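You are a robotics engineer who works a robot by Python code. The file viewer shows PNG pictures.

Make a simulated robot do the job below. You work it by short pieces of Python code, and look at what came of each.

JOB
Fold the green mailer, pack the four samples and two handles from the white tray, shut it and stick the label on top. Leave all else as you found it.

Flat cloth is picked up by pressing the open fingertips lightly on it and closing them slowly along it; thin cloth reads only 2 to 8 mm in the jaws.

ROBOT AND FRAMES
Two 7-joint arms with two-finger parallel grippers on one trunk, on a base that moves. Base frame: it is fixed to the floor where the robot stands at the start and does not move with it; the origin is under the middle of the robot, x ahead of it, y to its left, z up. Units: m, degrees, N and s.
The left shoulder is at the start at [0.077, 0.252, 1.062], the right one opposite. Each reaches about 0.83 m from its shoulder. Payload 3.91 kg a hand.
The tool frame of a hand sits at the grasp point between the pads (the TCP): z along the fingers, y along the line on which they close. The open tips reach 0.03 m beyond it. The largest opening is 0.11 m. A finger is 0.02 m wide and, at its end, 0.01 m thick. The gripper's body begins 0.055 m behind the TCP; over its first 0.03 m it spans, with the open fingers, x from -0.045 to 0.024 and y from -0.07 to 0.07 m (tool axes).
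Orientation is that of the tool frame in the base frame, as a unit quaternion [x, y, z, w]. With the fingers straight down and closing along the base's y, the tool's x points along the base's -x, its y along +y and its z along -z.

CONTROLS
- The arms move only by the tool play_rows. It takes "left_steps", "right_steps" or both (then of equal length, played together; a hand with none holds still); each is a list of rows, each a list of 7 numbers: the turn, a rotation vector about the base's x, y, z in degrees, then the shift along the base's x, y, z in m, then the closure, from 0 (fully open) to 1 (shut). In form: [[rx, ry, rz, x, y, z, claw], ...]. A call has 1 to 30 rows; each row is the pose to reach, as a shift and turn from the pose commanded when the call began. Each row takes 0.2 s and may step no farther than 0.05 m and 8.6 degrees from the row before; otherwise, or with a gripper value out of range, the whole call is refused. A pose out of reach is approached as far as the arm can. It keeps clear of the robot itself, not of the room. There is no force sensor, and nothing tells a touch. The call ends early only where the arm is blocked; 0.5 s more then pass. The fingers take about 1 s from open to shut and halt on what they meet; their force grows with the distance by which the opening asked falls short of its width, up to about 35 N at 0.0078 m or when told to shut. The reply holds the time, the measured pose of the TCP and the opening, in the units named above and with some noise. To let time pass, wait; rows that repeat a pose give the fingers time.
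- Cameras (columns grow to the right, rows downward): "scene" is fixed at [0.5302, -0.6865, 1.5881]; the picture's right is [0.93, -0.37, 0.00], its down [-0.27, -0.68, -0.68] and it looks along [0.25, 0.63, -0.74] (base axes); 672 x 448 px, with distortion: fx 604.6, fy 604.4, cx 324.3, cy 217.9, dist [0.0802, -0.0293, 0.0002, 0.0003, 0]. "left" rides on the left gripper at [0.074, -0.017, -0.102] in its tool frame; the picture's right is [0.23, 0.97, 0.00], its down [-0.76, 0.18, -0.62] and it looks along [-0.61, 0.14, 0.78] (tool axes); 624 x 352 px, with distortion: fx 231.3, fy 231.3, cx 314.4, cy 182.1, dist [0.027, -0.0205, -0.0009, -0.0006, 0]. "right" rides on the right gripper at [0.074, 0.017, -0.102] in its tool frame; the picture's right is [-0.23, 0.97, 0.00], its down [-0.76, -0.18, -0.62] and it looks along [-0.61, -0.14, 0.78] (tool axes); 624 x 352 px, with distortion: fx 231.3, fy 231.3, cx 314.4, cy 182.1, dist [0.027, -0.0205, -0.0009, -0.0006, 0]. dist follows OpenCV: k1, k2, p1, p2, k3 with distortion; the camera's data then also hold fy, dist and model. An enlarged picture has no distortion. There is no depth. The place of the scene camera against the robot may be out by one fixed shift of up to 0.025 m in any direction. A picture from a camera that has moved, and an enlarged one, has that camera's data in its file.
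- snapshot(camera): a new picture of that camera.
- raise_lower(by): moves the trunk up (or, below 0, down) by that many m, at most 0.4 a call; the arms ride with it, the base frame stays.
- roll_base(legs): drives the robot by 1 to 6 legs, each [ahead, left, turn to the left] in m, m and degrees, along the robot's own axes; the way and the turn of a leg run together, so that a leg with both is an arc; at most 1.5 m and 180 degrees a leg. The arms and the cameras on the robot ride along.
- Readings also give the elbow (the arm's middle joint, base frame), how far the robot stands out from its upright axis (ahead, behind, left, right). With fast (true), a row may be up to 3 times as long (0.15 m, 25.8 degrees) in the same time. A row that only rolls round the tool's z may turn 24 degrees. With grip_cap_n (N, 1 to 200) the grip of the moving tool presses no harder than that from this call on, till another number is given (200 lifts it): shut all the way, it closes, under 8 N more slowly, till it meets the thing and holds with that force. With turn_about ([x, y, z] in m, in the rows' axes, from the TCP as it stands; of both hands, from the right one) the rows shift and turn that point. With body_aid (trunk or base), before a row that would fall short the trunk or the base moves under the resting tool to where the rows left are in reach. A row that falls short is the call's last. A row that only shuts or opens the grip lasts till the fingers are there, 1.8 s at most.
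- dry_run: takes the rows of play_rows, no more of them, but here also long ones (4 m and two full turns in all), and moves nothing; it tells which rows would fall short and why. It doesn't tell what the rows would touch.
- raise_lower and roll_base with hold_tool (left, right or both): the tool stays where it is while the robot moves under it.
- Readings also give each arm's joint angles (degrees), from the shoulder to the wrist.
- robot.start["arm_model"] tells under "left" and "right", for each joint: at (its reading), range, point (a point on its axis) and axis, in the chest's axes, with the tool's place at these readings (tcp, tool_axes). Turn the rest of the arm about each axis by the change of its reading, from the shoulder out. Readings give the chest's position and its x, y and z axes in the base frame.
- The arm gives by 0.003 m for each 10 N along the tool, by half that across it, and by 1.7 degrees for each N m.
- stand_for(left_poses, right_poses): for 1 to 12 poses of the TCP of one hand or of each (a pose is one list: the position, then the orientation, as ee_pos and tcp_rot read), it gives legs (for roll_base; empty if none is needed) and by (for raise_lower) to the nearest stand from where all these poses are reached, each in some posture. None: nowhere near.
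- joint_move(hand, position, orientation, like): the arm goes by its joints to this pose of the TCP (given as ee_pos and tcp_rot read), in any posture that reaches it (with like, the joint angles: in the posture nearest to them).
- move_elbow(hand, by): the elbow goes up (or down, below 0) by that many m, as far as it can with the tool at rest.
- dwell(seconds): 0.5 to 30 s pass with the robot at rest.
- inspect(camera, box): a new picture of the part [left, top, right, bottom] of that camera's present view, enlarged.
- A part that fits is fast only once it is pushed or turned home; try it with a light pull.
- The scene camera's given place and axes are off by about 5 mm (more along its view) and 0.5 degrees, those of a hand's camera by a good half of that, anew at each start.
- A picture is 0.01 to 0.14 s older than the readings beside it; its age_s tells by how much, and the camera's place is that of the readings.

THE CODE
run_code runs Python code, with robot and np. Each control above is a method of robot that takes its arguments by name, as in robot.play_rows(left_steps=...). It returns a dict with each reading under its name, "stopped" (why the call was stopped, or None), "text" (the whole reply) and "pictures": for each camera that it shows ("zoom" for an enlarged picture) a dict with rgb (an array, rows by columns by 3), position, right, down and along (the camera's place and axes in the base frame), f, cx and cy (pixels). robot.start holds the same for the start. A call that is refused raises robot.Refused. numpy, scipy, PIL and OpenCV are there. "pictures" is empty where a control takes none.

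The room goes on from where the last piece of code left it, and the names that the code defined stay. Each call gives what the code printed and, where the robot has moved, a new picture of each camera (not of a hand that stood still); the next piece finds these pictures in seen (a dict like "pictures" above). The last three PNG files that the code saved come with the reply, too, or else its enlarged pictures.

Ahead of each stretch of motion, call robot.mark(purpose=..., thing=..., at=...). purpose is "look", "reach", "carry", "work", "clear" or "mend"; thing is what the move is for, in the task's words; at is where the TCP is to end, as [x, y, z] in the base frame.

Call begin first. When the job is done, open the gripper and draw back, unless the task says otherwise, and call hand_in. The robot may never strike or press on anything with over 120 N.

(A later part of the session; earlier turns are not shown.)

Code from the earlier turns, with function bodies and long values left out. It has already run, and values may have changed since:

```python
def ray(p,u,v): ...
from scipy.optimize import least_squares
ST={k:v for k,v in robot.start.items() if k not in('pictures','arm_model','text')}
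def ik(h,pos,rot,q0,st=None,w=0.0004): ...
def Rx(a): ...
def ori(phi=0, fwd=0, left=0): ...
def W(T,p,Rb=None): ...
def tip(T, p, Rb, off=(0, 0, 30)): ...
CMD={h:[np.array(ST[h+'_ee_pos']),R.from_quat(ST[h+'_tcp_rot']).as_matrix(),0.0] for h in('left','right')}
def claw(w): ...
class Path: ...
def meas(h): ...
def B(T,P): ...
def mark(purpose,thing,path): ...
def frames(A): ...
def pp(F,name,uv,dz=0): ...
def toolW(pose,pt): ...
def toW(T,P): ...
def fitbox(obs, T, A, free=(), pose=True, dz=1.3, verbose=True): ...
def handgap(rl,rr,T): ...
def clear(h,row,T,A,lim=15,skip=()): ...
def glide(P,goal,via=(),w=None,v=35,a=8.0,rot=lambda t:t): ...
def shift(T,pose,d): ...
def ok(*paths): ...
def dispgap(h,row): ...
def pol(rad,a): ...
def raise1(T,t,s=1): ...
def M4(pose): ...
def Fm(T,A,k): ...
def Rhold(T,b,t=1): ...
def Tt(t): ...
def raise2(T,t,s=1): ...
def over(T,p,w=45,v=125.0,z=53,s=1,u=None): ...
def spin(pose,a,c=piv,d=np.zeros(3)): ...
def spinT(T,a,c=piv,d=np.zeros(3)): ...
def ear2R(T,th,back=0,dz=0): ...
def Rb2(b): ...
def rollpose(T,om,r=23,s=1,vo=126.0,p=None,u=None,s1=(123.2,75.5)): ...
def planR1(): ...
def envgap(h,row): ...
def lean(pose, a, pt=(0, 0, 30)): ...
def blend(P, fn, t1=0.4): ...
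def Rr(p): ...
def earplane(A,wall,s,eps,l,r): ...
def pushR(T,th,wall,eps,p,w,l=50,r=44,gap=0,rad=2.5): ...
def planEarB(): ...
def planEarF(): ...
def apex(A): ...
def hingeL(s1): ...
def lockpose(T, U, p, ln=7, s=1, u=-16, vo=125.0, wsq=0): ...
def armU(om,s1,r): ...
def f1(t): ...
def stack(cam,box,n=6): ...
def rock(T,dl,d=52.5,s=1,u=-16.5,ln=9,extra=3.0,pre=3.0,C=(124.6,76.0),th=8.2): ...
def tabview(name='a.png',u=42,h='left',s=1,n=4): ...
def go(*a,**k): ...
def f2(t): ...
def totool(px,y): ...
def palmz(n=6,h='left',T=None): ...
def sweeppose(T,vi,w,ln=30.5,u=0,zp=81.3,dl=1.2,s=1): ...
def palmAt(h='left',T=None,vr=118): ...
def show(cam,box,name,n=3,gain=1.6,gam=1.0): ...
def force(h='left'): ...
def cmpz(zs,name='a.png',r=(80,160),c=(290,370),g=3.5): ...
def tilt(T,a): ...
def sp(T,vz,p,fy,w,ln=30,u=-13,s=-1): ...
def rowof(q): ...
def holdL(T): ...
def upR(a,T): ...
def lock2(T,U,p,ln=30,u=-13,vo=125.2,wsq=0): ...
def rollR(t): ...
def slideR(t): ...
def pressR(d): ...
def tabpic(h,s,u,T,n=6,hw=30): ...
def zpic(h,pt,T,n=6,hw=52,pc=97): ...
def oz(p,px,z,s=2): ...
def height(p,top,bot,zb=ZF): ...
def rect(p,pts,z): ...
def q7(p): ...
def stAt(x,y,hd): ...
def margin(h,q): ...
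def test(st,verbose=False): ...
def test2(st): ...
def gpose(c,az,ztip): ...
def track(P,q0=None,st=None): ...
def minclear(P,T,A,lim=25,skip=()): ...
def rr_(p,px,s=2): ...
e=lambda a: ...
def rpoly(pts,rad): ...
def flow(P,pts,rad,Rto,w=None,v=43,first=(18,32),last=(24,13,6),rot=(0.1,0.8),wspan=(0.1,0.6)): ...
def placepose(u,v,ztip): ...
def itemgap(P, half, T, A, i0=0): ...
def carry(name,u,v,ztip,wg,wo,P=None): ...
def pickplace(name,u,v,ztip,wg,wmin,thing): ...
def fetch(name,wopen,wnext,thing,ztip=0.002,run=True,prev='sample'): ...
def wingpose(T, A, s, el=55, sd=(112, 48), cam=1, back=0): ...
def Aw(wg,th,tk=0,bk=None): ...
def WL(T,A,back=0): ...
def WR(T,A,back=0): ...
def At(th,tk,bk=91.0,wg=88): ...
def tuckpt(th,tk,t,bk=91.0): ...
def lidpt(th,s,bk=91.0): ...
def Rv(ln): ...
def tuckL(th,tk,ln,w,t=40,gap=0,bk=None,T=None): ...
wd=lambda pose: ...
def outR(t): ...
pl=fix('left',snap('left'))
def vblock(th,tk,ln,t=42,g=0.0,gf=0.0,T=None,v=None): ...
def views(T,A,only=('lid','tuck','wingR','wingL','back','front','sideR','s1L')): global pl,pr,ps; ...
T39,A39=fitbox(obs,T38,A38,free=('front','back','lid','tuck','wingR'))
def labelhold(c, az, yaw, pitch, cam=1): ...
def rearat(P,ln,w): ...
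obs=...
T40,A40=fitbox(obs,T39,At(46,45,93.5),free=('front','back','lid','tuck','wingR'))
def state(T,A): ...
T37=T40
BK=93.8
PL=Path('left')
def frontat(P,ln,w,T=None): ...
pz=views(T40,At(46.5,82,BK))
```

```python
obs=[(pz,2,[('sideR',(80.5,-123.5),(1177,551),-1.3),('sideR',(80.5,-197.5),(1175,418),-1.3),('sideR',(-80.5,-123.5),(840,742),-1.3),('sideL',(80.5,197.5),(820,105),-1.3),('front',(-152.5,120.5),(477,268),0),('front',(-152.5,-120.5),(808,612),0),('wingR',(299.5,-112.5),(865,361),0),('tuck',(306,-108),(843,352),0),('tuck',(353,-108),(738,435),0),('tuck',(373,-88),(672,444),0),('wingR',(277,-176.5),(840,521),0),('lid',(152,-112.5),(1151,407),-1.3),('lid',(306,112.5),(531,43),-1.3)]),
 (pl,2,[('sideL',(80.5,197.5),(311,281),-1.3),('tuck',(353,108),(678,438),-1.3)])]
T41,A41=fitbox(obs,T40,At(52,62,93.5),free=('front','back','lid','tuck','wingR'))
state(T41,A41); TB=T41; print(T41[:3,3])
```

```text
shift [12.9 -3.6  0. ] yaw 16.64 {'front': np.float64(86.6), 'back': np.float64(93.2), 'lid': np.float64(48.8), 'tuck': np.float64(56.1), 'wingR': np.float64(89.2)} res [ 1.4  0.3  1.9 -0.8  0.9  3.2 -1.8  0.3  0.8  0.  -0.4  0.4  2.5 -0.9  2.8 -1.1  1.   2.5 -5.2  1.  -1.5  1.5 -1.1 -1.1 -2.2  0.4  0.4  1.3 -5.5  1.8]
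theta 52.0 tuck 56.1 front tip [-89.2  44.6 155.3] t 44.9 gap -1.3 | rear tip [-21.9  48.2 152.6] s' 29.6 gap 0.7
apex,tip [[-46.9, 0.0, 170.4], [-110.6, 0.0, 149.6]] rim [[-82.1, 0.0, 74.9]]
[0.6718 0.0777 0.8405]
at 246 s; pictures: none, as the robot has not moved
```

```python
T37=T41; A36=A41; BK=93.3
def pinR(T,dz=0,lam=15,w=80,u=2,dv=0):
    Rm=Rx(lam)@ori(-90); return tip(T,[u,-124.3+dv,76.85+dz],Rm,(-3.5,0,30))
print((Rx(15)@ori(-90)).round(2))
PR=Path('right'); g=pinR(T41,14)
glide(PR,g,via=[W(T41,[-110,-270,165]),W(T41,[0,-170,175])],w=80,v=38,a=8.3)
print(len(PR.rows),minclear(PR,T41,A41,lim=30),round(min(handgap(CMD['left'],rr,T41) for rr in PR.rows)),track(PR)[-1],ok(PR))
gp=(*pinR(T41,0),claw(80))
for th,tk,ln in((52,56,-2),(52,85,5),(52,108,18),(66,108,31),(72,103,33)):
    q=vblock(th,tk,ln,t=44,v=45); print(th,tk,round(q[2]),clear('right',gp,T41,At(th,tk,BK),lim=25),round(handgap(rowof(q),gp,T41)),ik('left',q[0],q[1],ST['left_joint angles'])[0].round(0))
```

```text
[[ 0.   -1.    0.  ]
 [-0.97 -0.    0.26]
 [-0.26 -0.   -0.97]]
15 ({'fing/wingR': (5.2, 14), 'fing/lid': (6.1, 14), 'fing/tuck': (26.8, 14), 'fing/efR': (19.4, 14), 'fing/sideR': (15.2, 14), 'fing/s1R': (15.2, 14), 'fing/s2R': (16.7, 14), 'body/lid': (17.3, 14), 'body/tuck': (21.2, 14), 'body/wingR': (19.7, 14), 'fing/back': (28.5, 14), 'fing/ebR': (21.7, 14)}, {'tray': 77.0, 'card': 55.0, 'table': 87.4}) 70 (np.float64(0.0), array([128.,  22., -89.,  60., 107., -89., -61.])) True
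52 56 63 {'fing/back': 23.1, 'fing/lid': 9.3, 'fing/wingR': 4.4, 'fing/efR': 5.9, 'fing/ebR': 8.3, 'fing/sideR': 2.0, 'fing/s1R': 2.1, 'fing/s2R': 3.2, 'body/lid': 14.5, 'body/tuck': 19.1, 'body/wingR': 14.5} 69 [143.  11. -97.  73. -67.  94. -19.]
52 85 66 {'fing/back': 23.1, 'fing/lid': 9.3, 'fing/wingR': 4.4, 'fing/efR': 5.9, 'fing/ebR': 8.3, 'fing/sideR': 2.0, 'fing/s1R': 2.1, 'fing/s2R': 3.2, 'body/lid': 14.5, 'body/tuck': 19.1, 'body/wingR': 14.5} 70 [141.  13. -96.  78. -76.  91. -15.]
52 108 53 {'fing/back': 23.1, 'fing/lid': 9.3, 'fing/tuck': 24.2, 'fing/wingR': 4.4, 'fing/efR': 5.9, 'fing/ebR': 8.3, 'fing/sideR': 2.0, 'fing/s1R': 2.1, 'fing/s2R': 3.2, 'body/lid': 14.5, 'body/tuck': 19.0, 'body/wingR': 14.5} 76 [141.  15. -95.  89. -90.  88.  -6.]
66 108 53 {'fing/back': 23.1, 'fing/lid': 7.4, 'fing/tuck': 23.3, 'fing/wingR': 4.6, 'fing/efR': 5.9, 'fing/ebR': 8.3, 'fing/sideR': 2.0, 'fing/s1R': 2.1, 'fing/s2R': 3.2} 88 [ 139.   16.  -98.  103. -105.   87.    7.]
72 103 57 {'fing/back': 23.1, 'fing/lid': 6.8, 'fing/wingR': 5.1, 'fing/efR': 5.9, 'fing/ebR': 8.3, 'fing/sideR': 2.0, 'fing/s1R': 2.1, 'fing/s2R': 3.2} 91 [ 138.   16. -100.  105. -109.   86.   11.]
at 246 s; pictures: scene
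```

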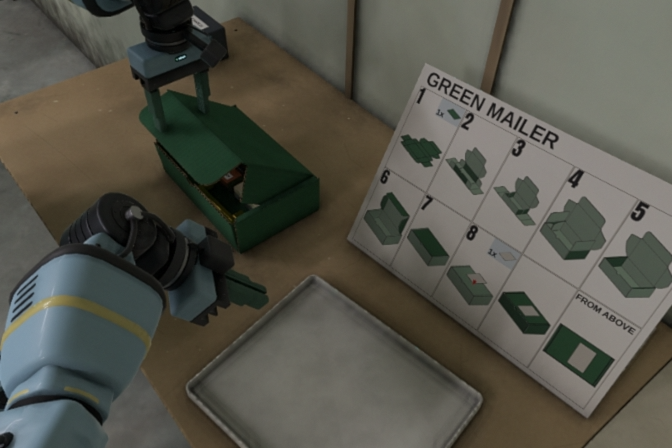

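```python
PR=Path('right'); g=pinR(T41,12,dv=-7)
glide(PR,g,via=[W(T41,[-110,-270,165]),W(T41,[0,-185,160])],w=80,v=38,a=8.3)
print(minclear(PR,T41,A41,lim=20))
mark('mend','hold the green mailer by its right wall',pinR(T41,0)[0])
r=go(PR)
pz=views(T41,A41,only=('lid','tuck','wingR','front','sideR','s1R'))
```

```text
({'fing/wingR': (12.1, 14), 'fing/lid': (13.1, 14), 'fing/efR': (19.2, 14), 'fing/sideR': (15.1, 14), 'fing/s1R': (15.1, 14), 'fing/s2R': (17.1, 14)}, {'tray': 76.0, 'card': 51.0, 'table': 85.4})
left tcp(box) [-53.1  47.2 183.7] dev mm [-0.2  3.5  0.3] deg [-0.41  0.51 -0.25] w 67.3 q [141.  12. -95.  73. -69.  95. -16.]
right tcp(box) [   2.8 -142.6  117.7] dev mm [ 0.8 -0.1  0.8] deg [0.14 0.2  0.36] w 79.4 q [ 133.   22. -100.   60.  115.  -84.  -64.]
at 249 s; pictures: scene, right, l.png, r.png, s.png
```

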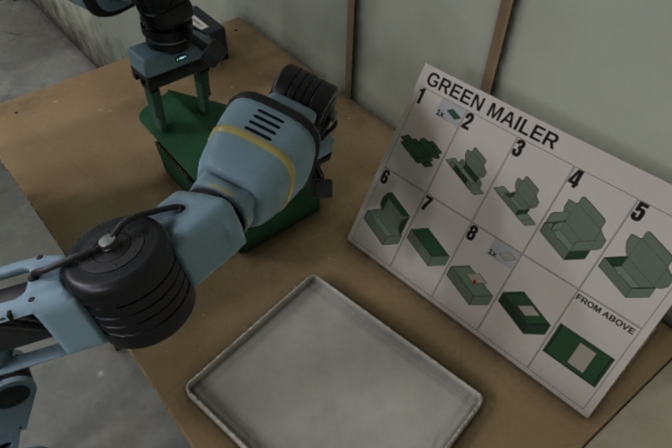

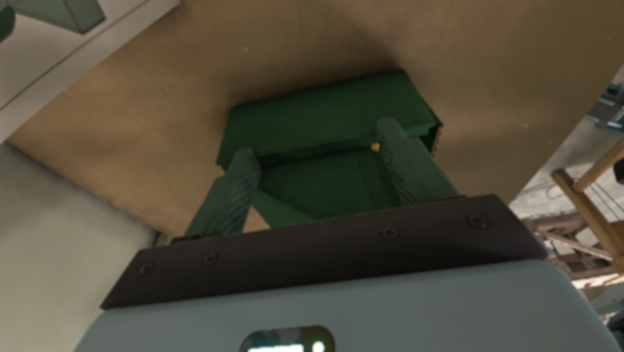

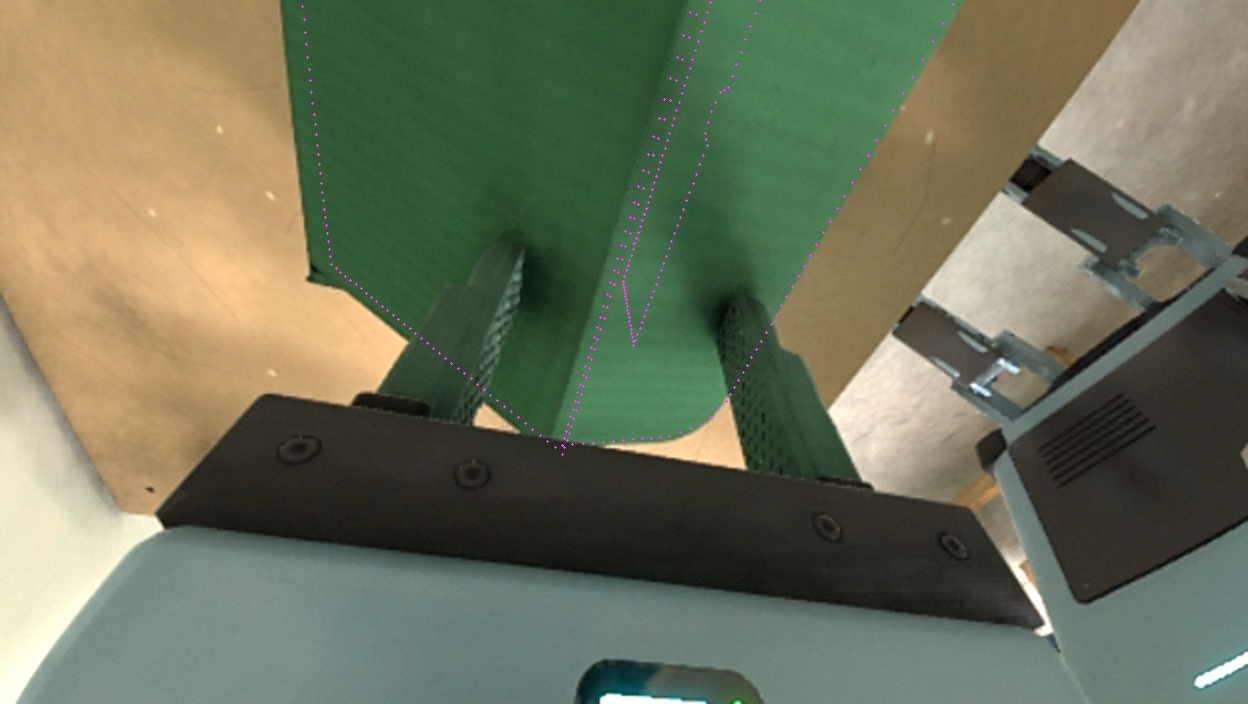

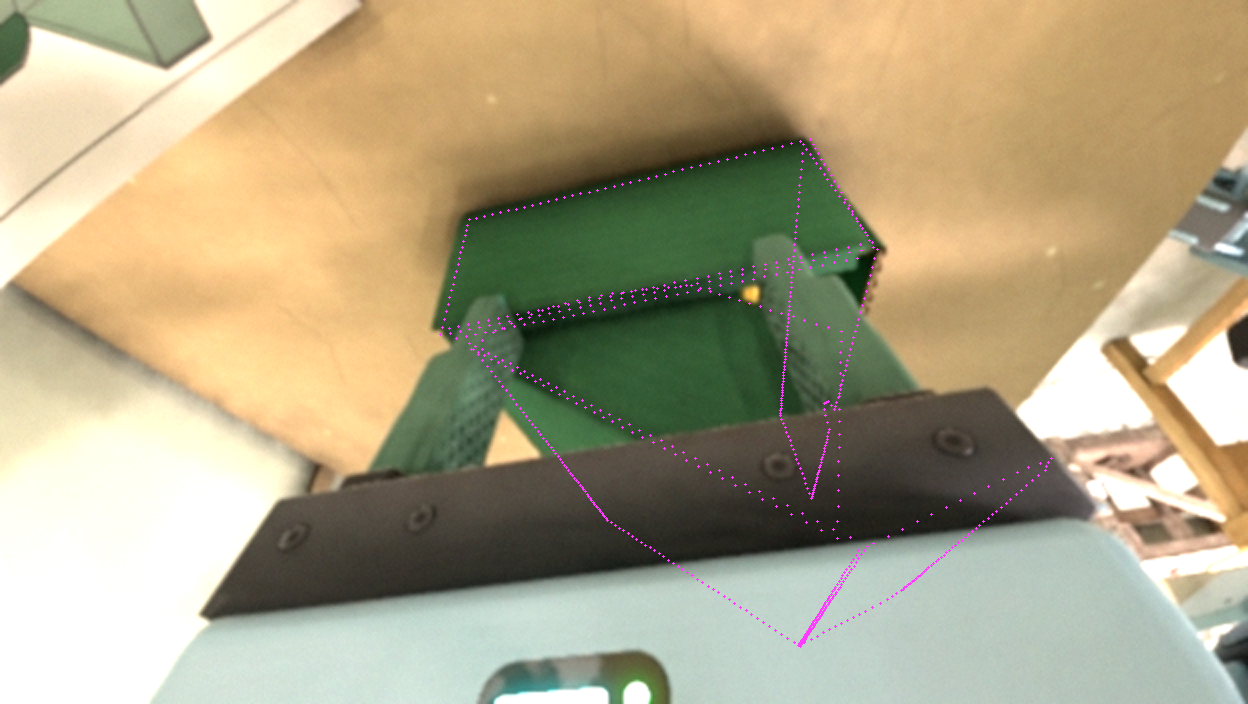

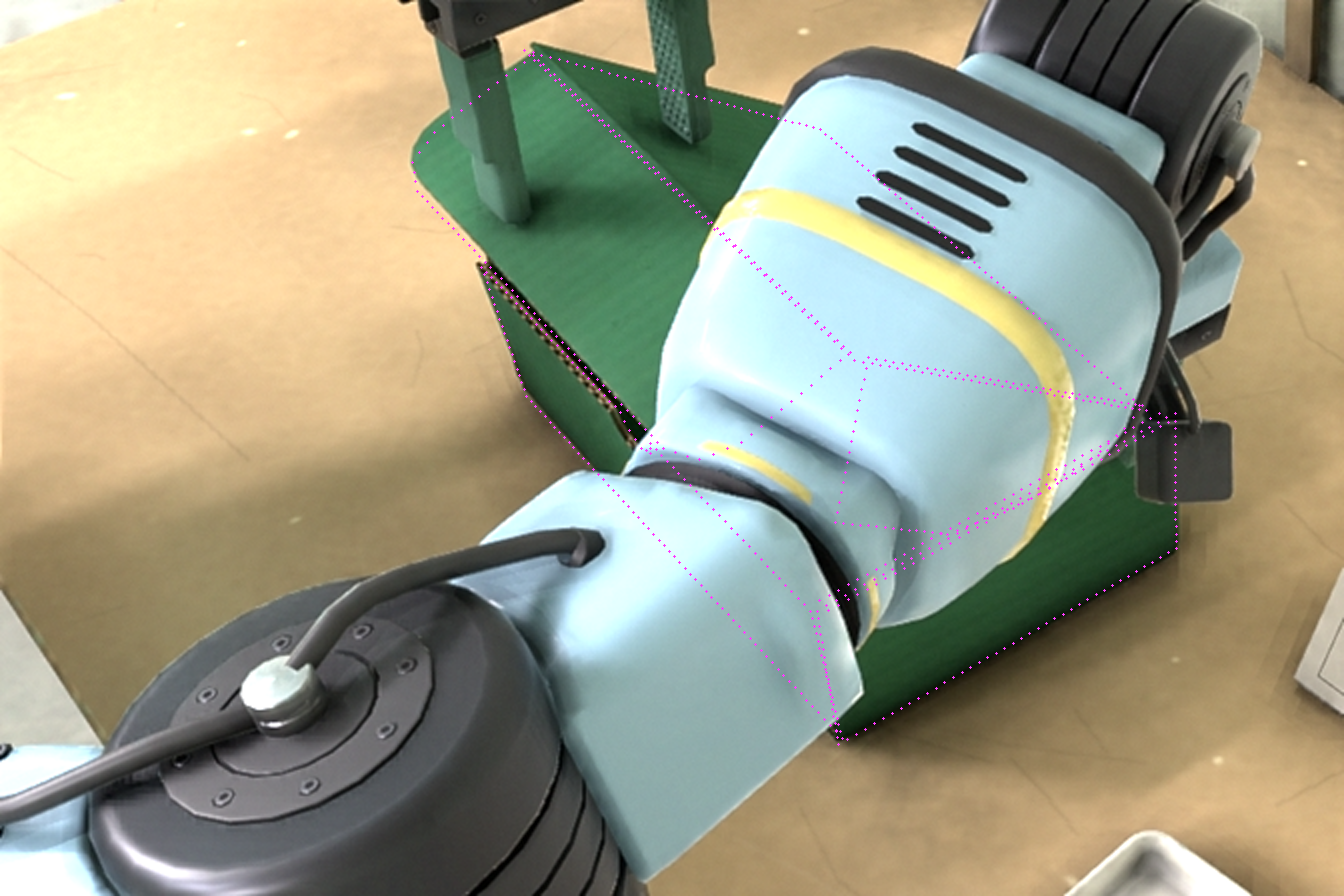

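```python
PR=Path('right'); PR.to(pinR(T41,3,dv=-0.5),n=1).to(pinR(T41,-4,dv=0),n=1).to(pinR(T41,-12.5,dv=1.2),n=1)
mark('mend','hold the green mailer by its right wall',pinR(T41,0)[0])
r=go(PR); print(force('right'))
m=meas('left'); print('L actual front',B(T41,toolW(m,(0,33.6,30))).round(1),'cmd',B(T41,toolW(CMD['left'],(0,33.6,30))).round(1))
pz=views(T41,A41,only=('lid','tuck','wingR','front','sideR','s1R'))
```

```text
left tcp(box) [-54.9  46.8 184.3] dev mm [-2.   3.1  0.9] deg [-0.41  0.51 -0.25] w 67.1 q [140.  12. -95.  73. -69.  95. -16.]
right tcp(box) [   1.9 -136.3  102.8] dev mm [-0.1 -2.1 10.4] deg [ 0.38 -0.45  0.04] w 79.4 q [ 132.   22. -100.   61.  115.  -82.  -64.]
(array([-1., -4., 39.]), 39)
L actual front [-89.7  44.8 155.8] cmd [-87.4  41.7 154.6]
at 250 s; pictures: scene, right, l.png, r.png, s.png
```

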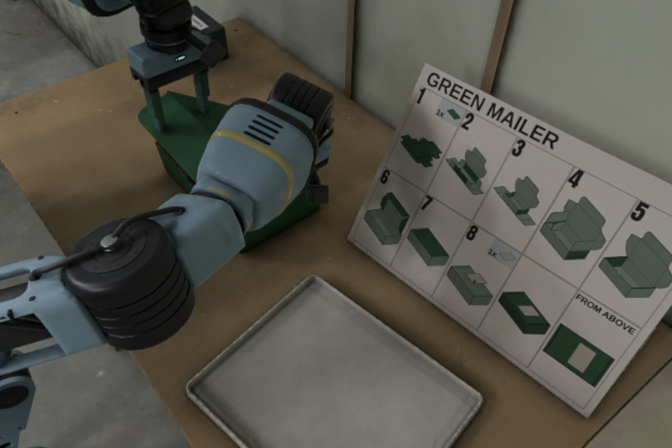

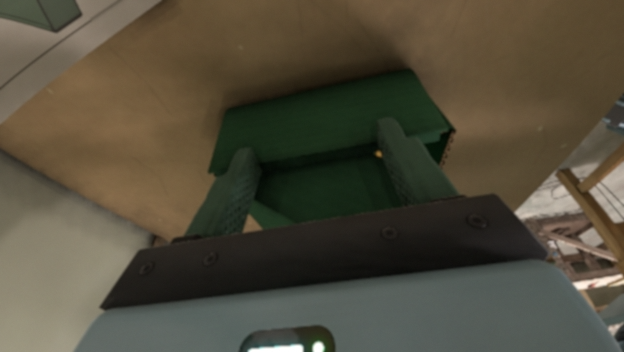

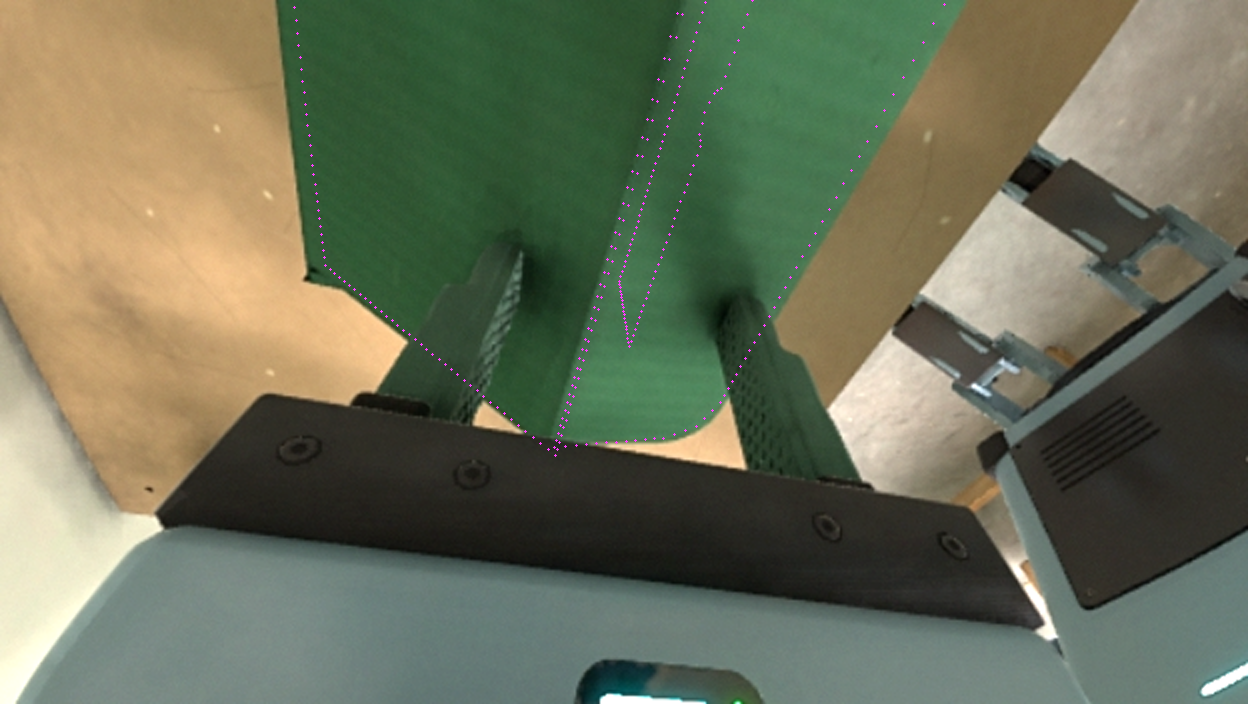

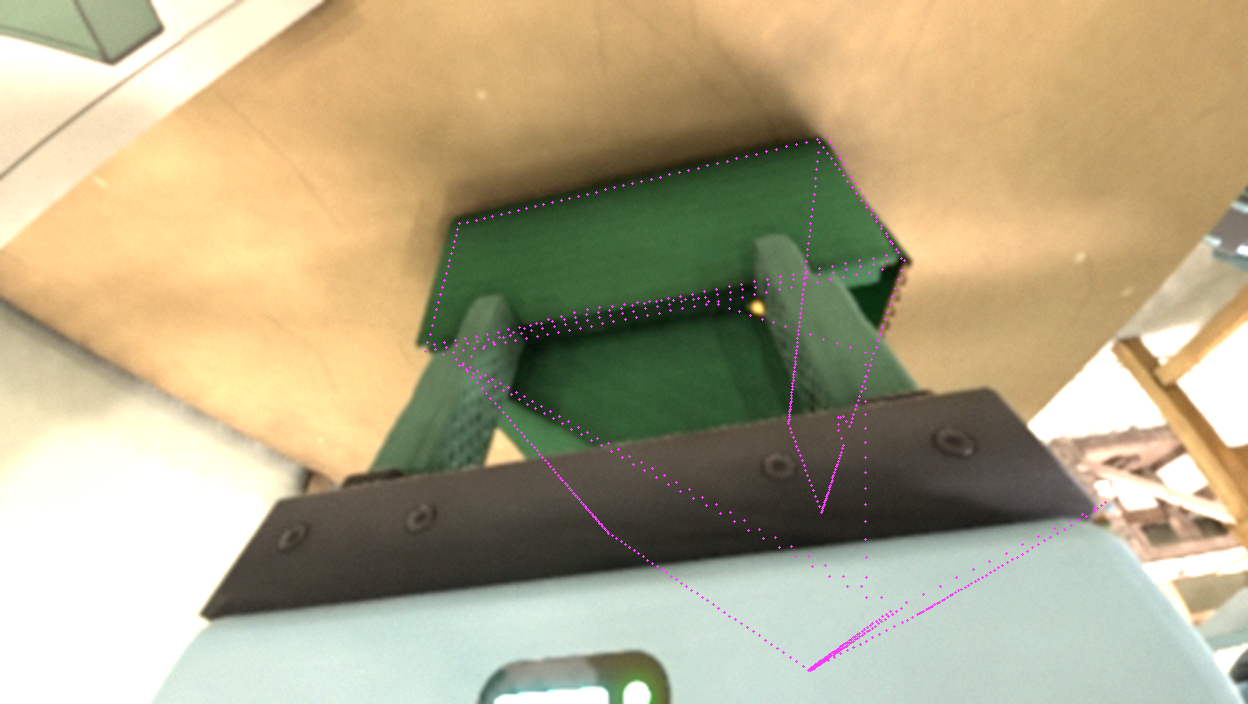

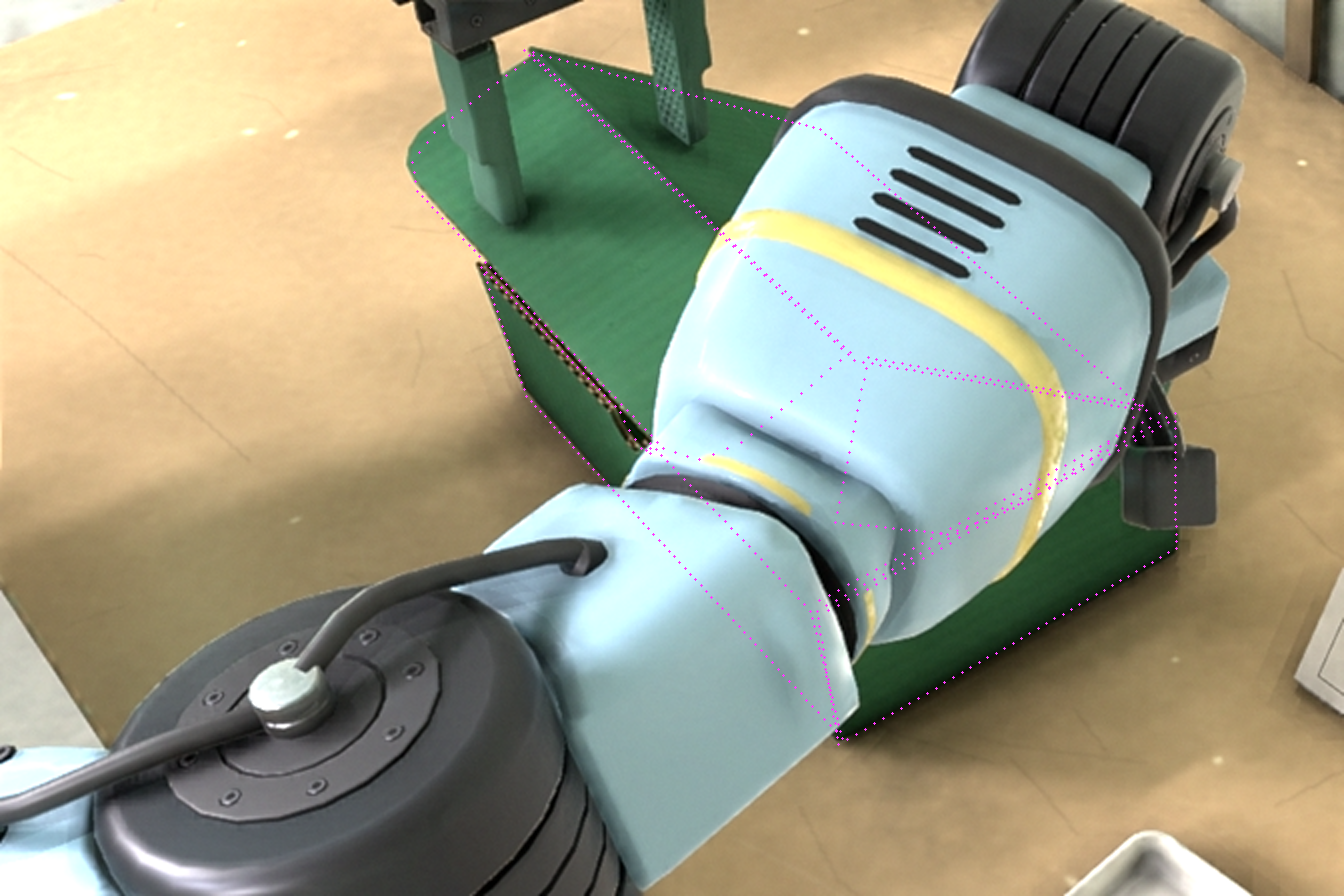

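```python
OFFL=np.array([2.3,-3.1,-1.0]); VT=44.8
def vb(th,tk,ln,t=44.5,g=0,gf=0):
    q=vblock(th,tk,ln,t=t,g=g,gf=gf); return (*shift(T37,q[:2],OFFL),claw(q[2]))
PL=Path('left')
for th,tk,ln,g in((52.3,64,-2,1.5),(52,73,0,2.5),(52,82,3,3),(52,90,7,3)): PL.add(*vb(th,tk,ln,g=g))
for rr in PL.rows:
    w=110*(1-rr[2]); print(B(T41,toolW(rr,(0,w/2,30))).round(1),B(T41,toolW(rr,(0,-w/2,30))).round(1),round(w))
mark('work','fold the tuck flap of the green mailer',PL)
r=go(PL)
pz=views(T41,At(52,90,BK),only=('lid','tuck','wingR','front','sideR','s1R'))
```

```text
[-85.2  41.7 149. ] [-12.9  41.7 146.5] 72
[-81.5  41.7 143.8] [ -6.7  41.7 143.8] 75
[-77.2  41.7 138.2] [ -3.8  41.7 142.1] 74
[-72.7  41.7 134. ] [ -4.1  41.7 142.4] 69
left tcp(box) [-43.9  45.  169.7] dev mm [-1.8  3.3  1.8] deg [-0.12  0.46 -0.28] w 69.5 q [141.  13. -97.  78. -77.  89. -15.]
right tcp(box) [   1.9 -136.   102.8] dev mm [-0.1 -1.8 10.4] deg [ 0.47 -0.38  0.05] w 79.4 q [ 131.   22. -100.   60.  115.  -82.  -64.]
at 252 s; pictures: scene, left, l.png, r.png, s.png
```

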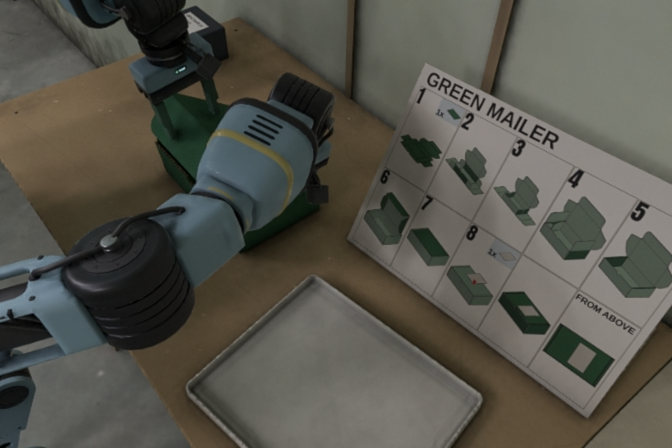

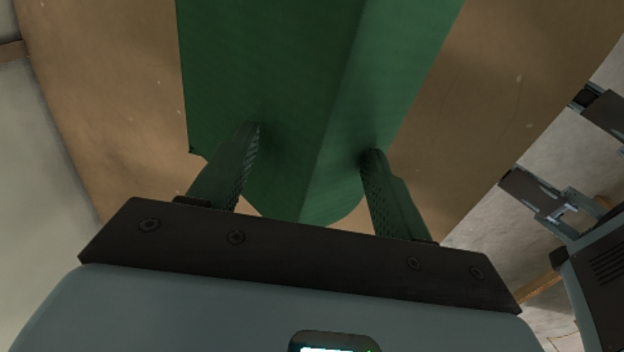

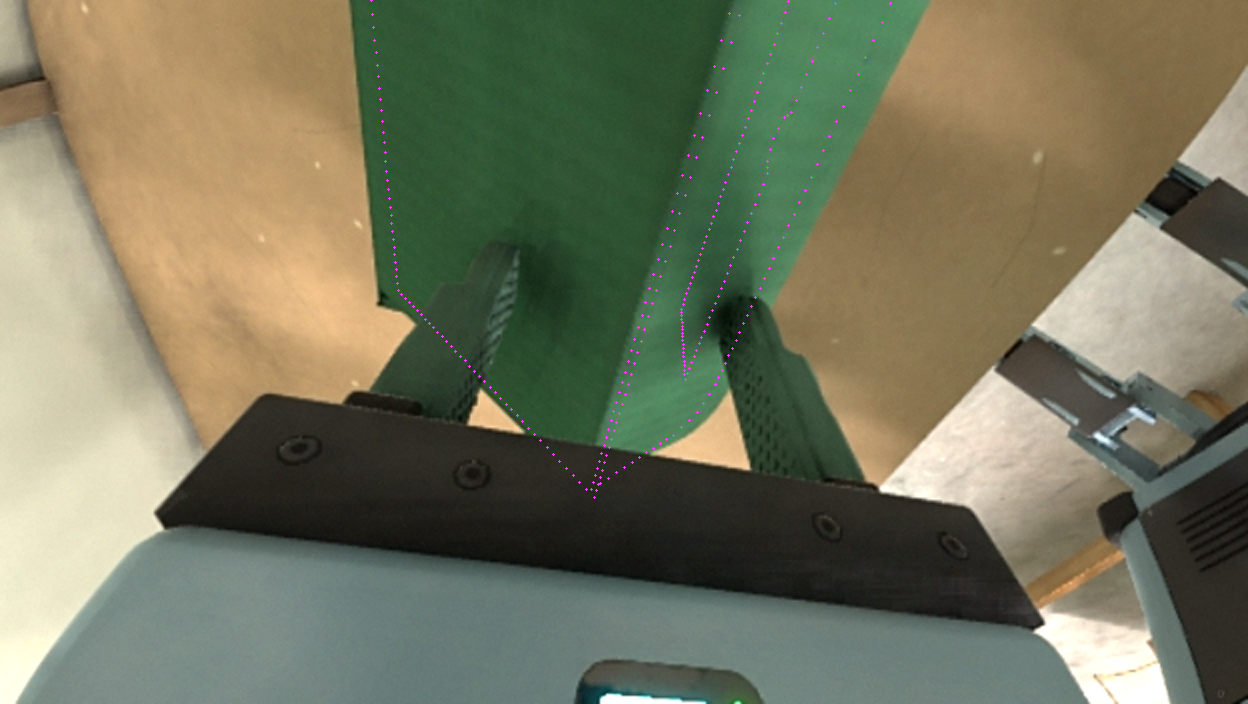

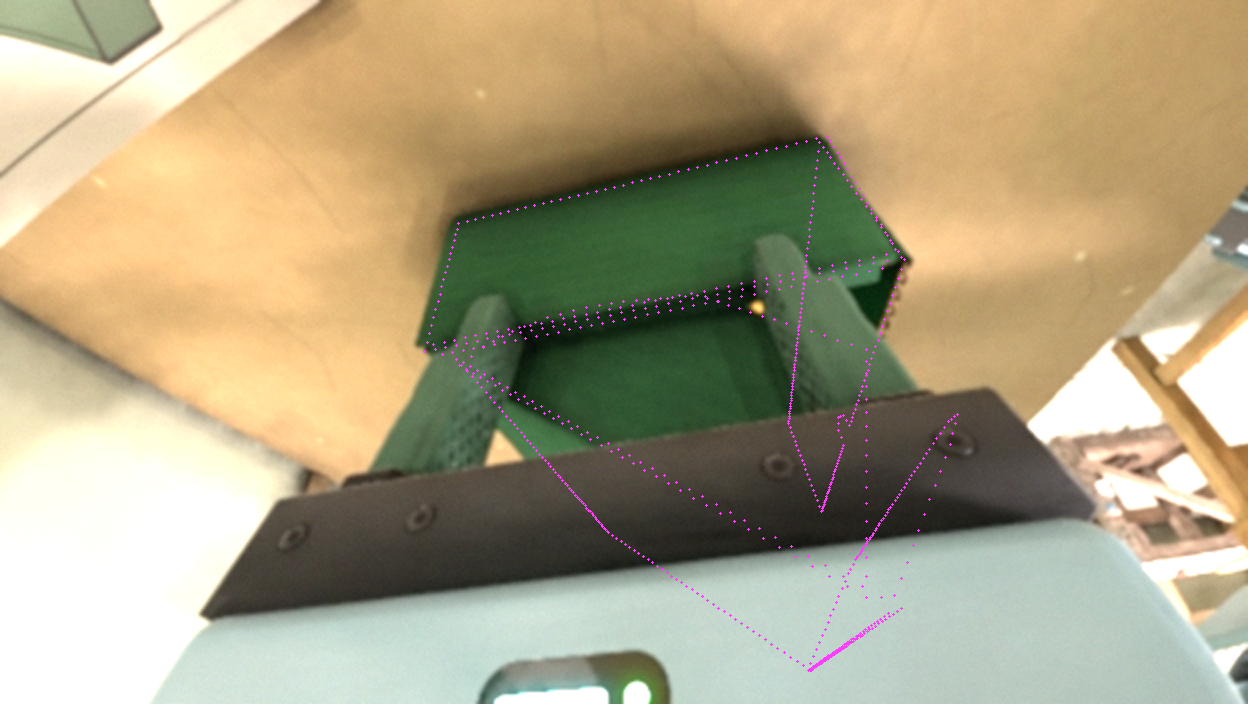

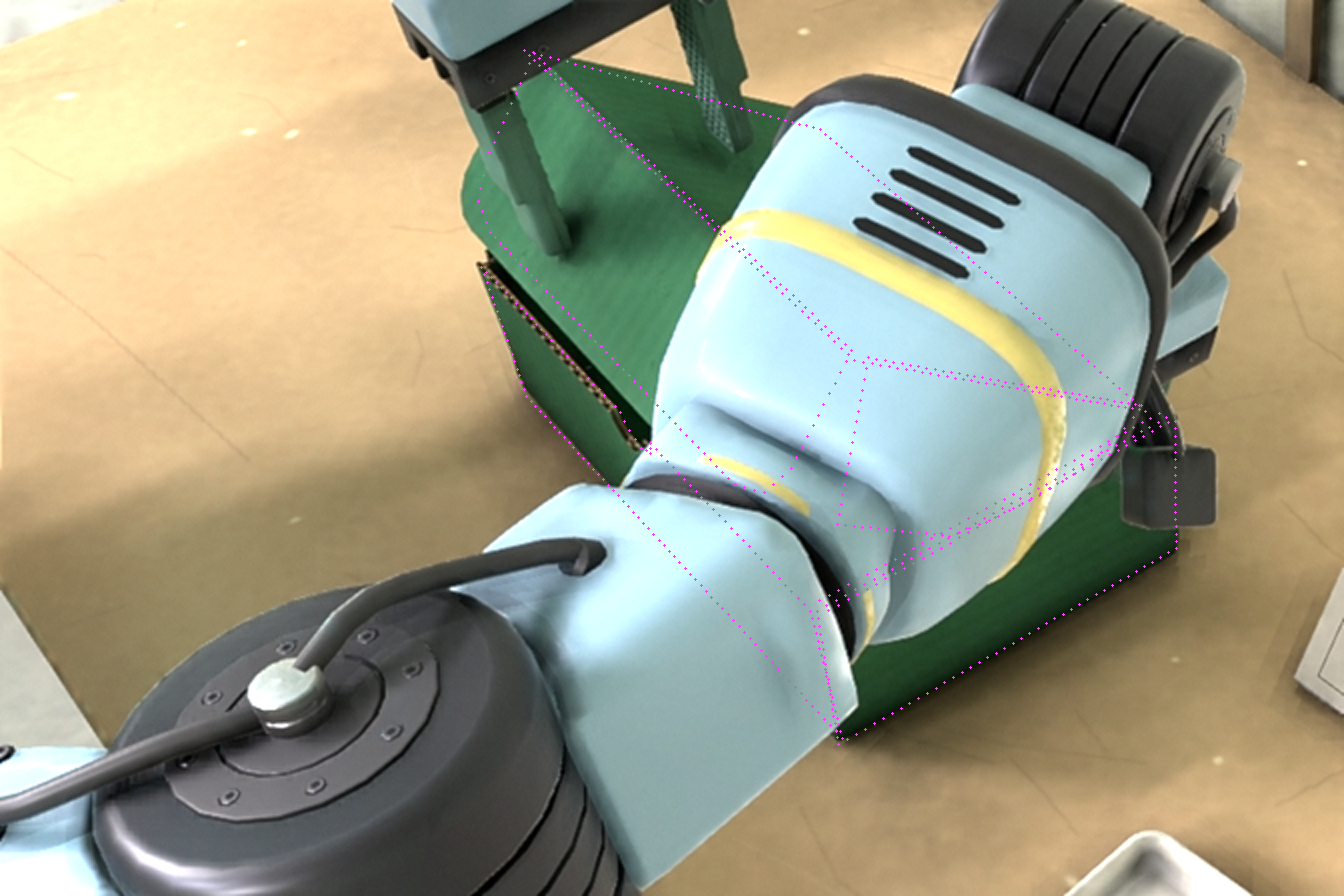

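```python
def fitlines(obs,T,A,free):
    def f(x):
        An={**A,**{k:x[i] for i,k in enumerate(free)}}; F=frames(An); out=[]
        for p,s,lst in obs:
            for k,a,b,dz,pts in lst:
                P=toW(T,pp(F,k,[a,b],dz))
                for px in pts:
                    o,d=ray(p,(px[0]+.5)/s-.5,(px[1]+.5)/s-.5); n=np.cross(d,P[1]-P[0]); n/=np.linalg.norm(n); out.append((P[0]-o)@n*1000)
        return np.r_[out,[(x[i]-A[k])*0.02 for i,k in enumerate(free)]]
    s=least_squares(f,[A[k] for k in free]); An={**A,**{k:s.x[i] for i,k in enumerate(free)}}
    print({k:round(An[k],1) for k in free},'res mm',s.fun[:-len(free)].round(1)); return An
EDGE=('tuck',(373,-88),(373,88)); APEX=('tuck',(306,-108),(306,108)); HING=('lid',(152,-112),(152,112)); LEFT=('lid',(152,112.5),(306,112.5)); RIM=('front',(-152.5,-120),(-152.5,120))
A42=fitlines([(pl,2,[(*EDGE,-1.3,[(928,0),(785,300)]),(*APEX,-1.3,[(733,0),(598,440)]),(*HING,-1.3,[(350,0),(376,290)])]),(pz,2,[(*EDGE,0,[(485,245),(650,418)]),(*LEFT,-1.3,[(565,60),(700,88)]),(*RIM,0,[(490,277),(590,385)])])],T41,At(52,85,BK),('back','lid','tuck','front'))
state(T41,A42)
```

```text
{'back': np.float64(87.9), 'lid': np.float64(56.6), 'tuck': np.float64(77.1), 'front': np.float64(86.9)} res mm [-0.9  1.   1.1 -1.2  1.6 -1.5 -0.4  0.1  0.4 -0.  -0.4  0.4]
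theta 54.5 tuck 77.1 front tip [-75.   45.  135.9] t 41.9 gap -1.5 | rear tip [ -6.   44.7 143.9] s' 42.4 gap 4.3
apex,tip [[-44.7, 0.0, 164.9], [-94.7, 0.0, 120.4]] rim [[-81.6, 0.0, 75.0]]
at 252 s; pictures: none, as the robot has not moved
```

```python
A36=A42; PL=Path('left'); OFFL=np.array([2.3,-3.1,-1.5])
for th,tk,bk,ln,g in((54.5,85,87.5,10,3),(54.5,93,87,14,2),(55.5,100,86.5,19,1),(59,103,86.5,24,-0.3)):
    BK=bk; PL.add(*vb(th,tk,ln,t=42,g=g))
for rr in PL.rows:
    w=110*(1-rr[2]); print(B(T41,toolW(rr,(0,w/2,30))).round(1),B(T41,toolW(rr,(0,-w/2,30))).round(1),round(w))
mark('work','lead the tuck flap into the green mailer',PL)
r=go(PL)
pz=views(T41,At(59,103,BK),only=('lid','tuck','wingR','front','sideR','s1R'))
```

```text
[-69.2  41.7 131.3] [ -5.6  41.7 142.5] 65
[-64.   41.7 127.6] [ -6.1  41.7 142.1] 60
[-59.8  41.7 122.4] [ -8.1  41.7 140.2] 55
[-60.5  41.7 112.7] [-13.4  41.7 133.6] 52
left tcp(box) [-50.7  44.1 153.7] dev mm [-1.6  2.4  3.1] deg [-0.14  0.1  -0.3 ] w 51.9 q [ 144.   15. -102.   95.  -93.   82.   -1.]
right tcp(box) [   1.9 -136.2  102.8] dev mm [-0.1 -2.  10.4] deg [ 0.57 -0.31  0.06] w 79.4 q [ 131.   22. -100.   61.  115.  -82.  -64.]
at 253 s; pictures: scene, left, l.png, r.png, s.png
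```

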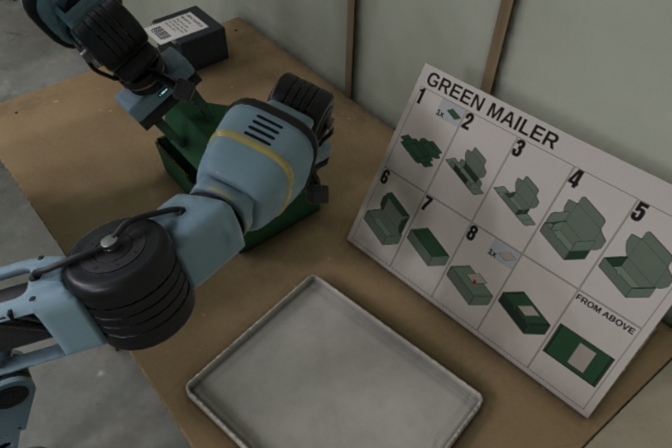

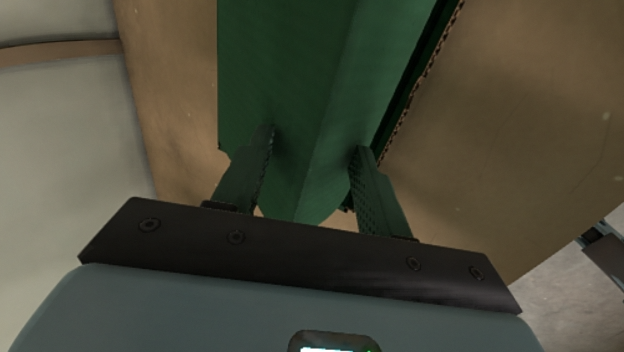

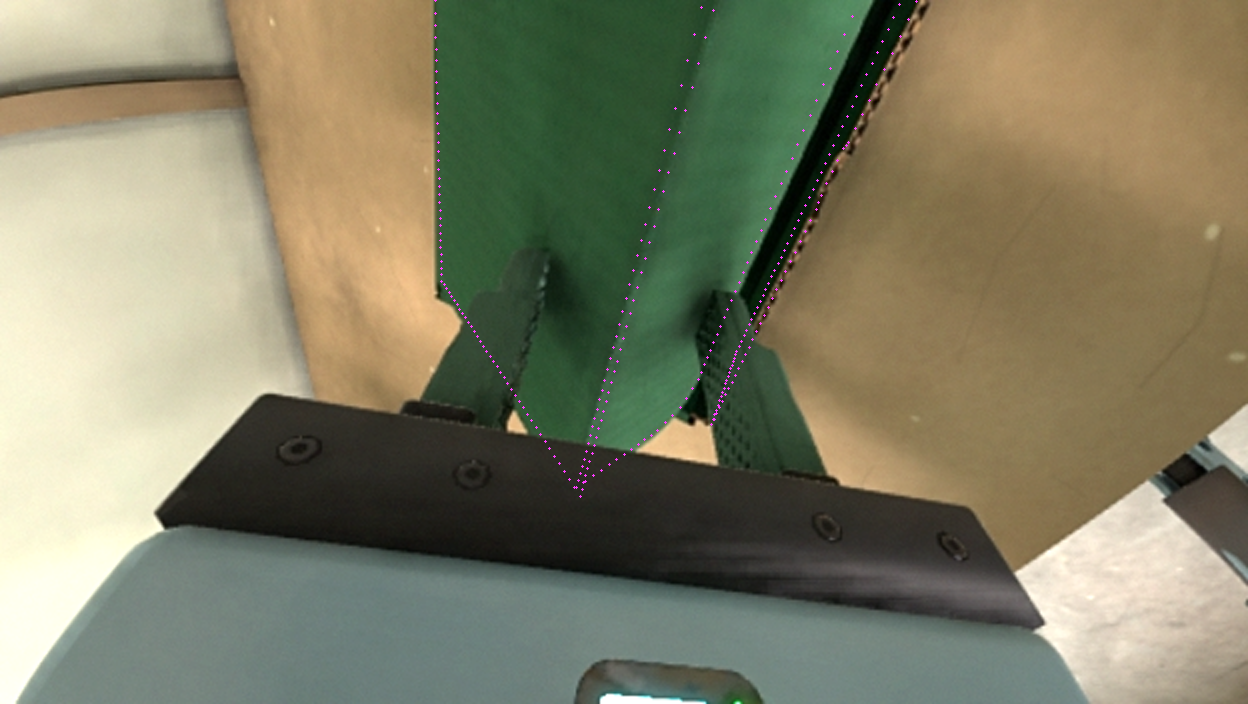

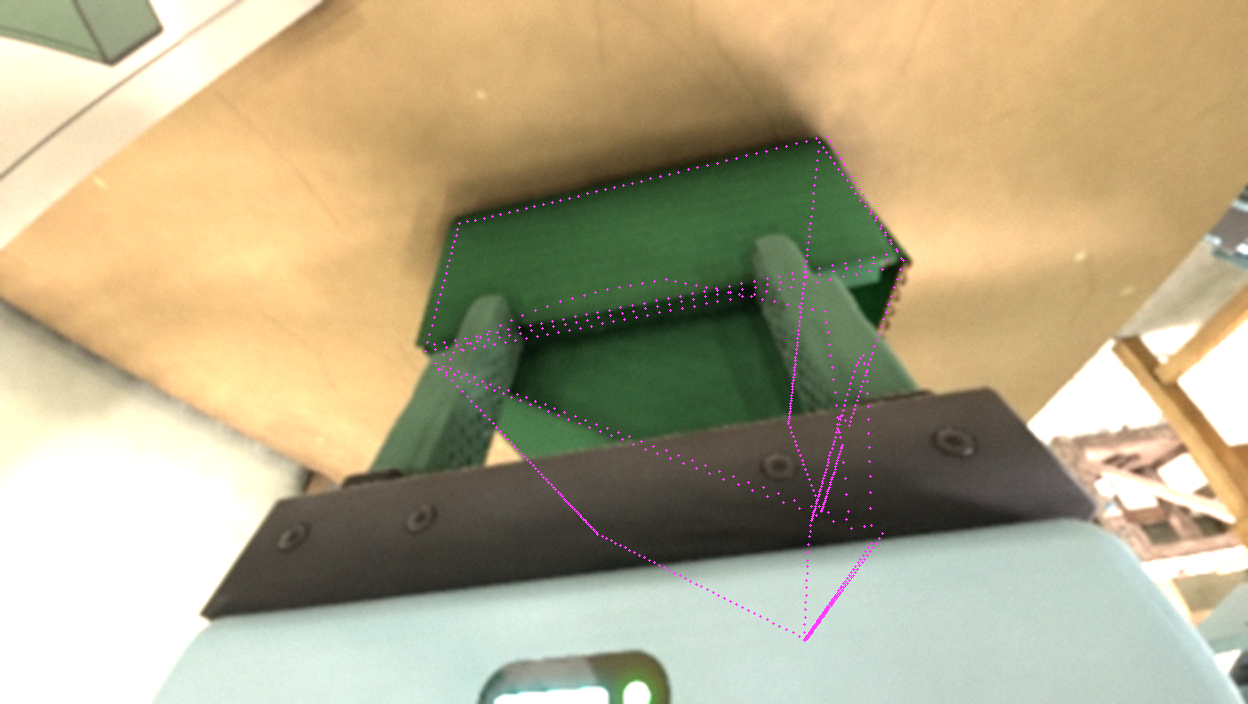

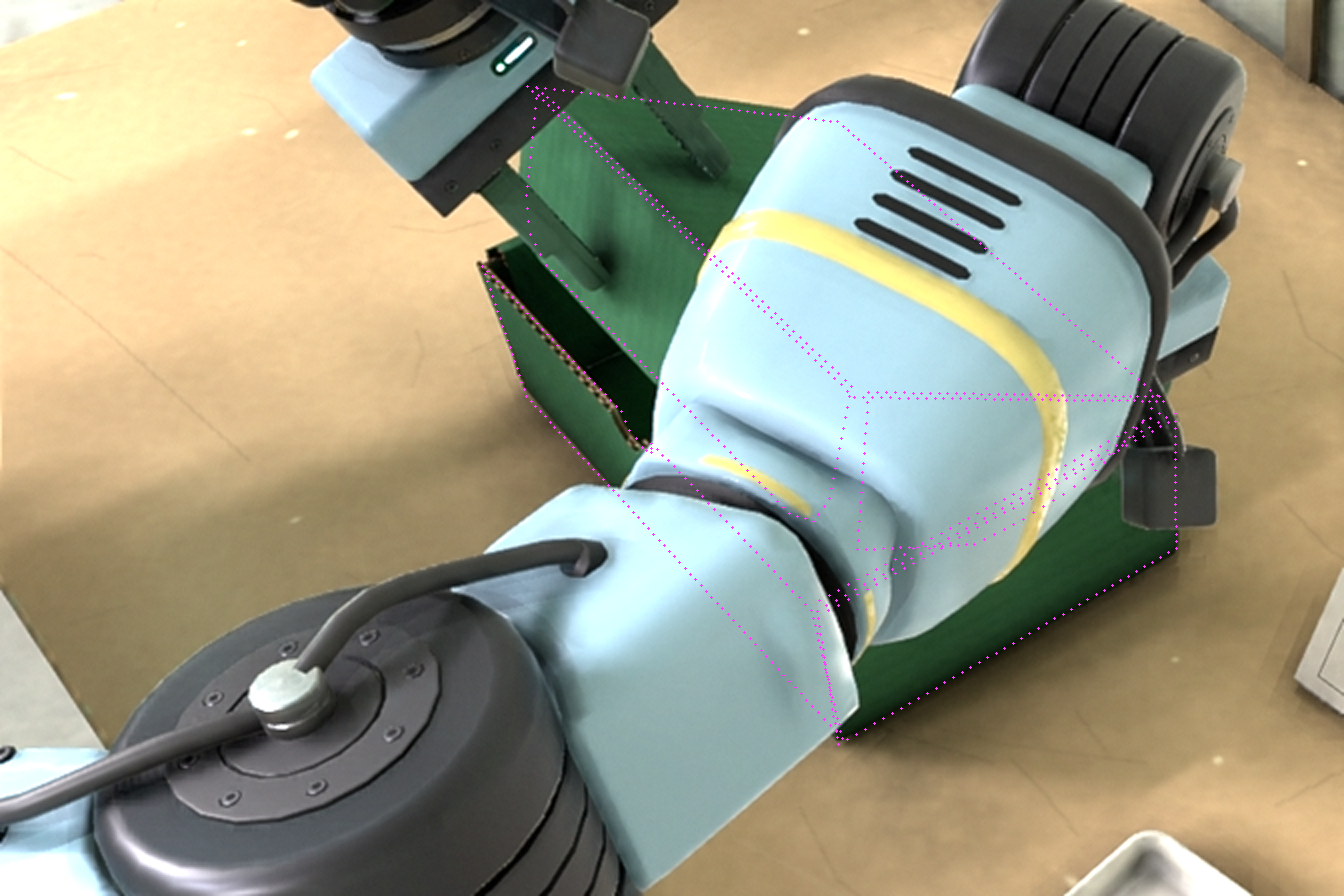

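```python
PL=Path('left'); OFFL=np.array([1.8,-2.6,-2.5])
for th,tk,bk,ln,g in((63,102,86.5,27,-0.5),(67,100.5,86.5,29,-0.5),(70.5,99,86.5,30,-0.5)):
    BK=bk; PL.add(*vb(th,tk,ln,t=41,g=g))
for rr in PL.rows:
    w=110*(1-rr[2]); print(B(T41,toolW(rr,(0,w/2,30))).round(1),B(T41,toolW(rr,(0,w/2+10,30))).round(1),B(T41,toolW(rr,(0,-w/2,30))).round(1),round(w))
mark('work','lead the tuck flap into the green mailer',PL)
r=go(PL)
pz=views(T41,At(70.5,99,BK),only=('lid','tuck','wingR','front','sideR','s1R'))
```

```text
[-63.9  42.2 102.5] [-72.8  42.2  98. ] [-18.5  42.2 125.7] 51
[-66.7  42.2  92.3] [-75.4  42.2  87.5] [-20.7  42.2 117.8] 53
[-68.7  42.2  83.2] [-77.4  42.2  78.2] [-21.4  42.2 110.5] 55
left tcp(box) [-60.6  45.3 124.2] dev mm [-0.6  3.1  1.4] deg [-0.19 -0.37 -0.1 ] w 55.6 q [ 145.   15. -107.  102. -100.   78.    9.]
right tcp(box) [   1.9 -136.   102.8] dev mm [-0.1 -1.8 10.4] deg [ 0.57 -0.31  0.06] w 79.5 q [ 132.   22. -100.   61.  115.  -82.  -64.]
at 254 s; pictures: scene, left, l.png, r.png, s.png
```

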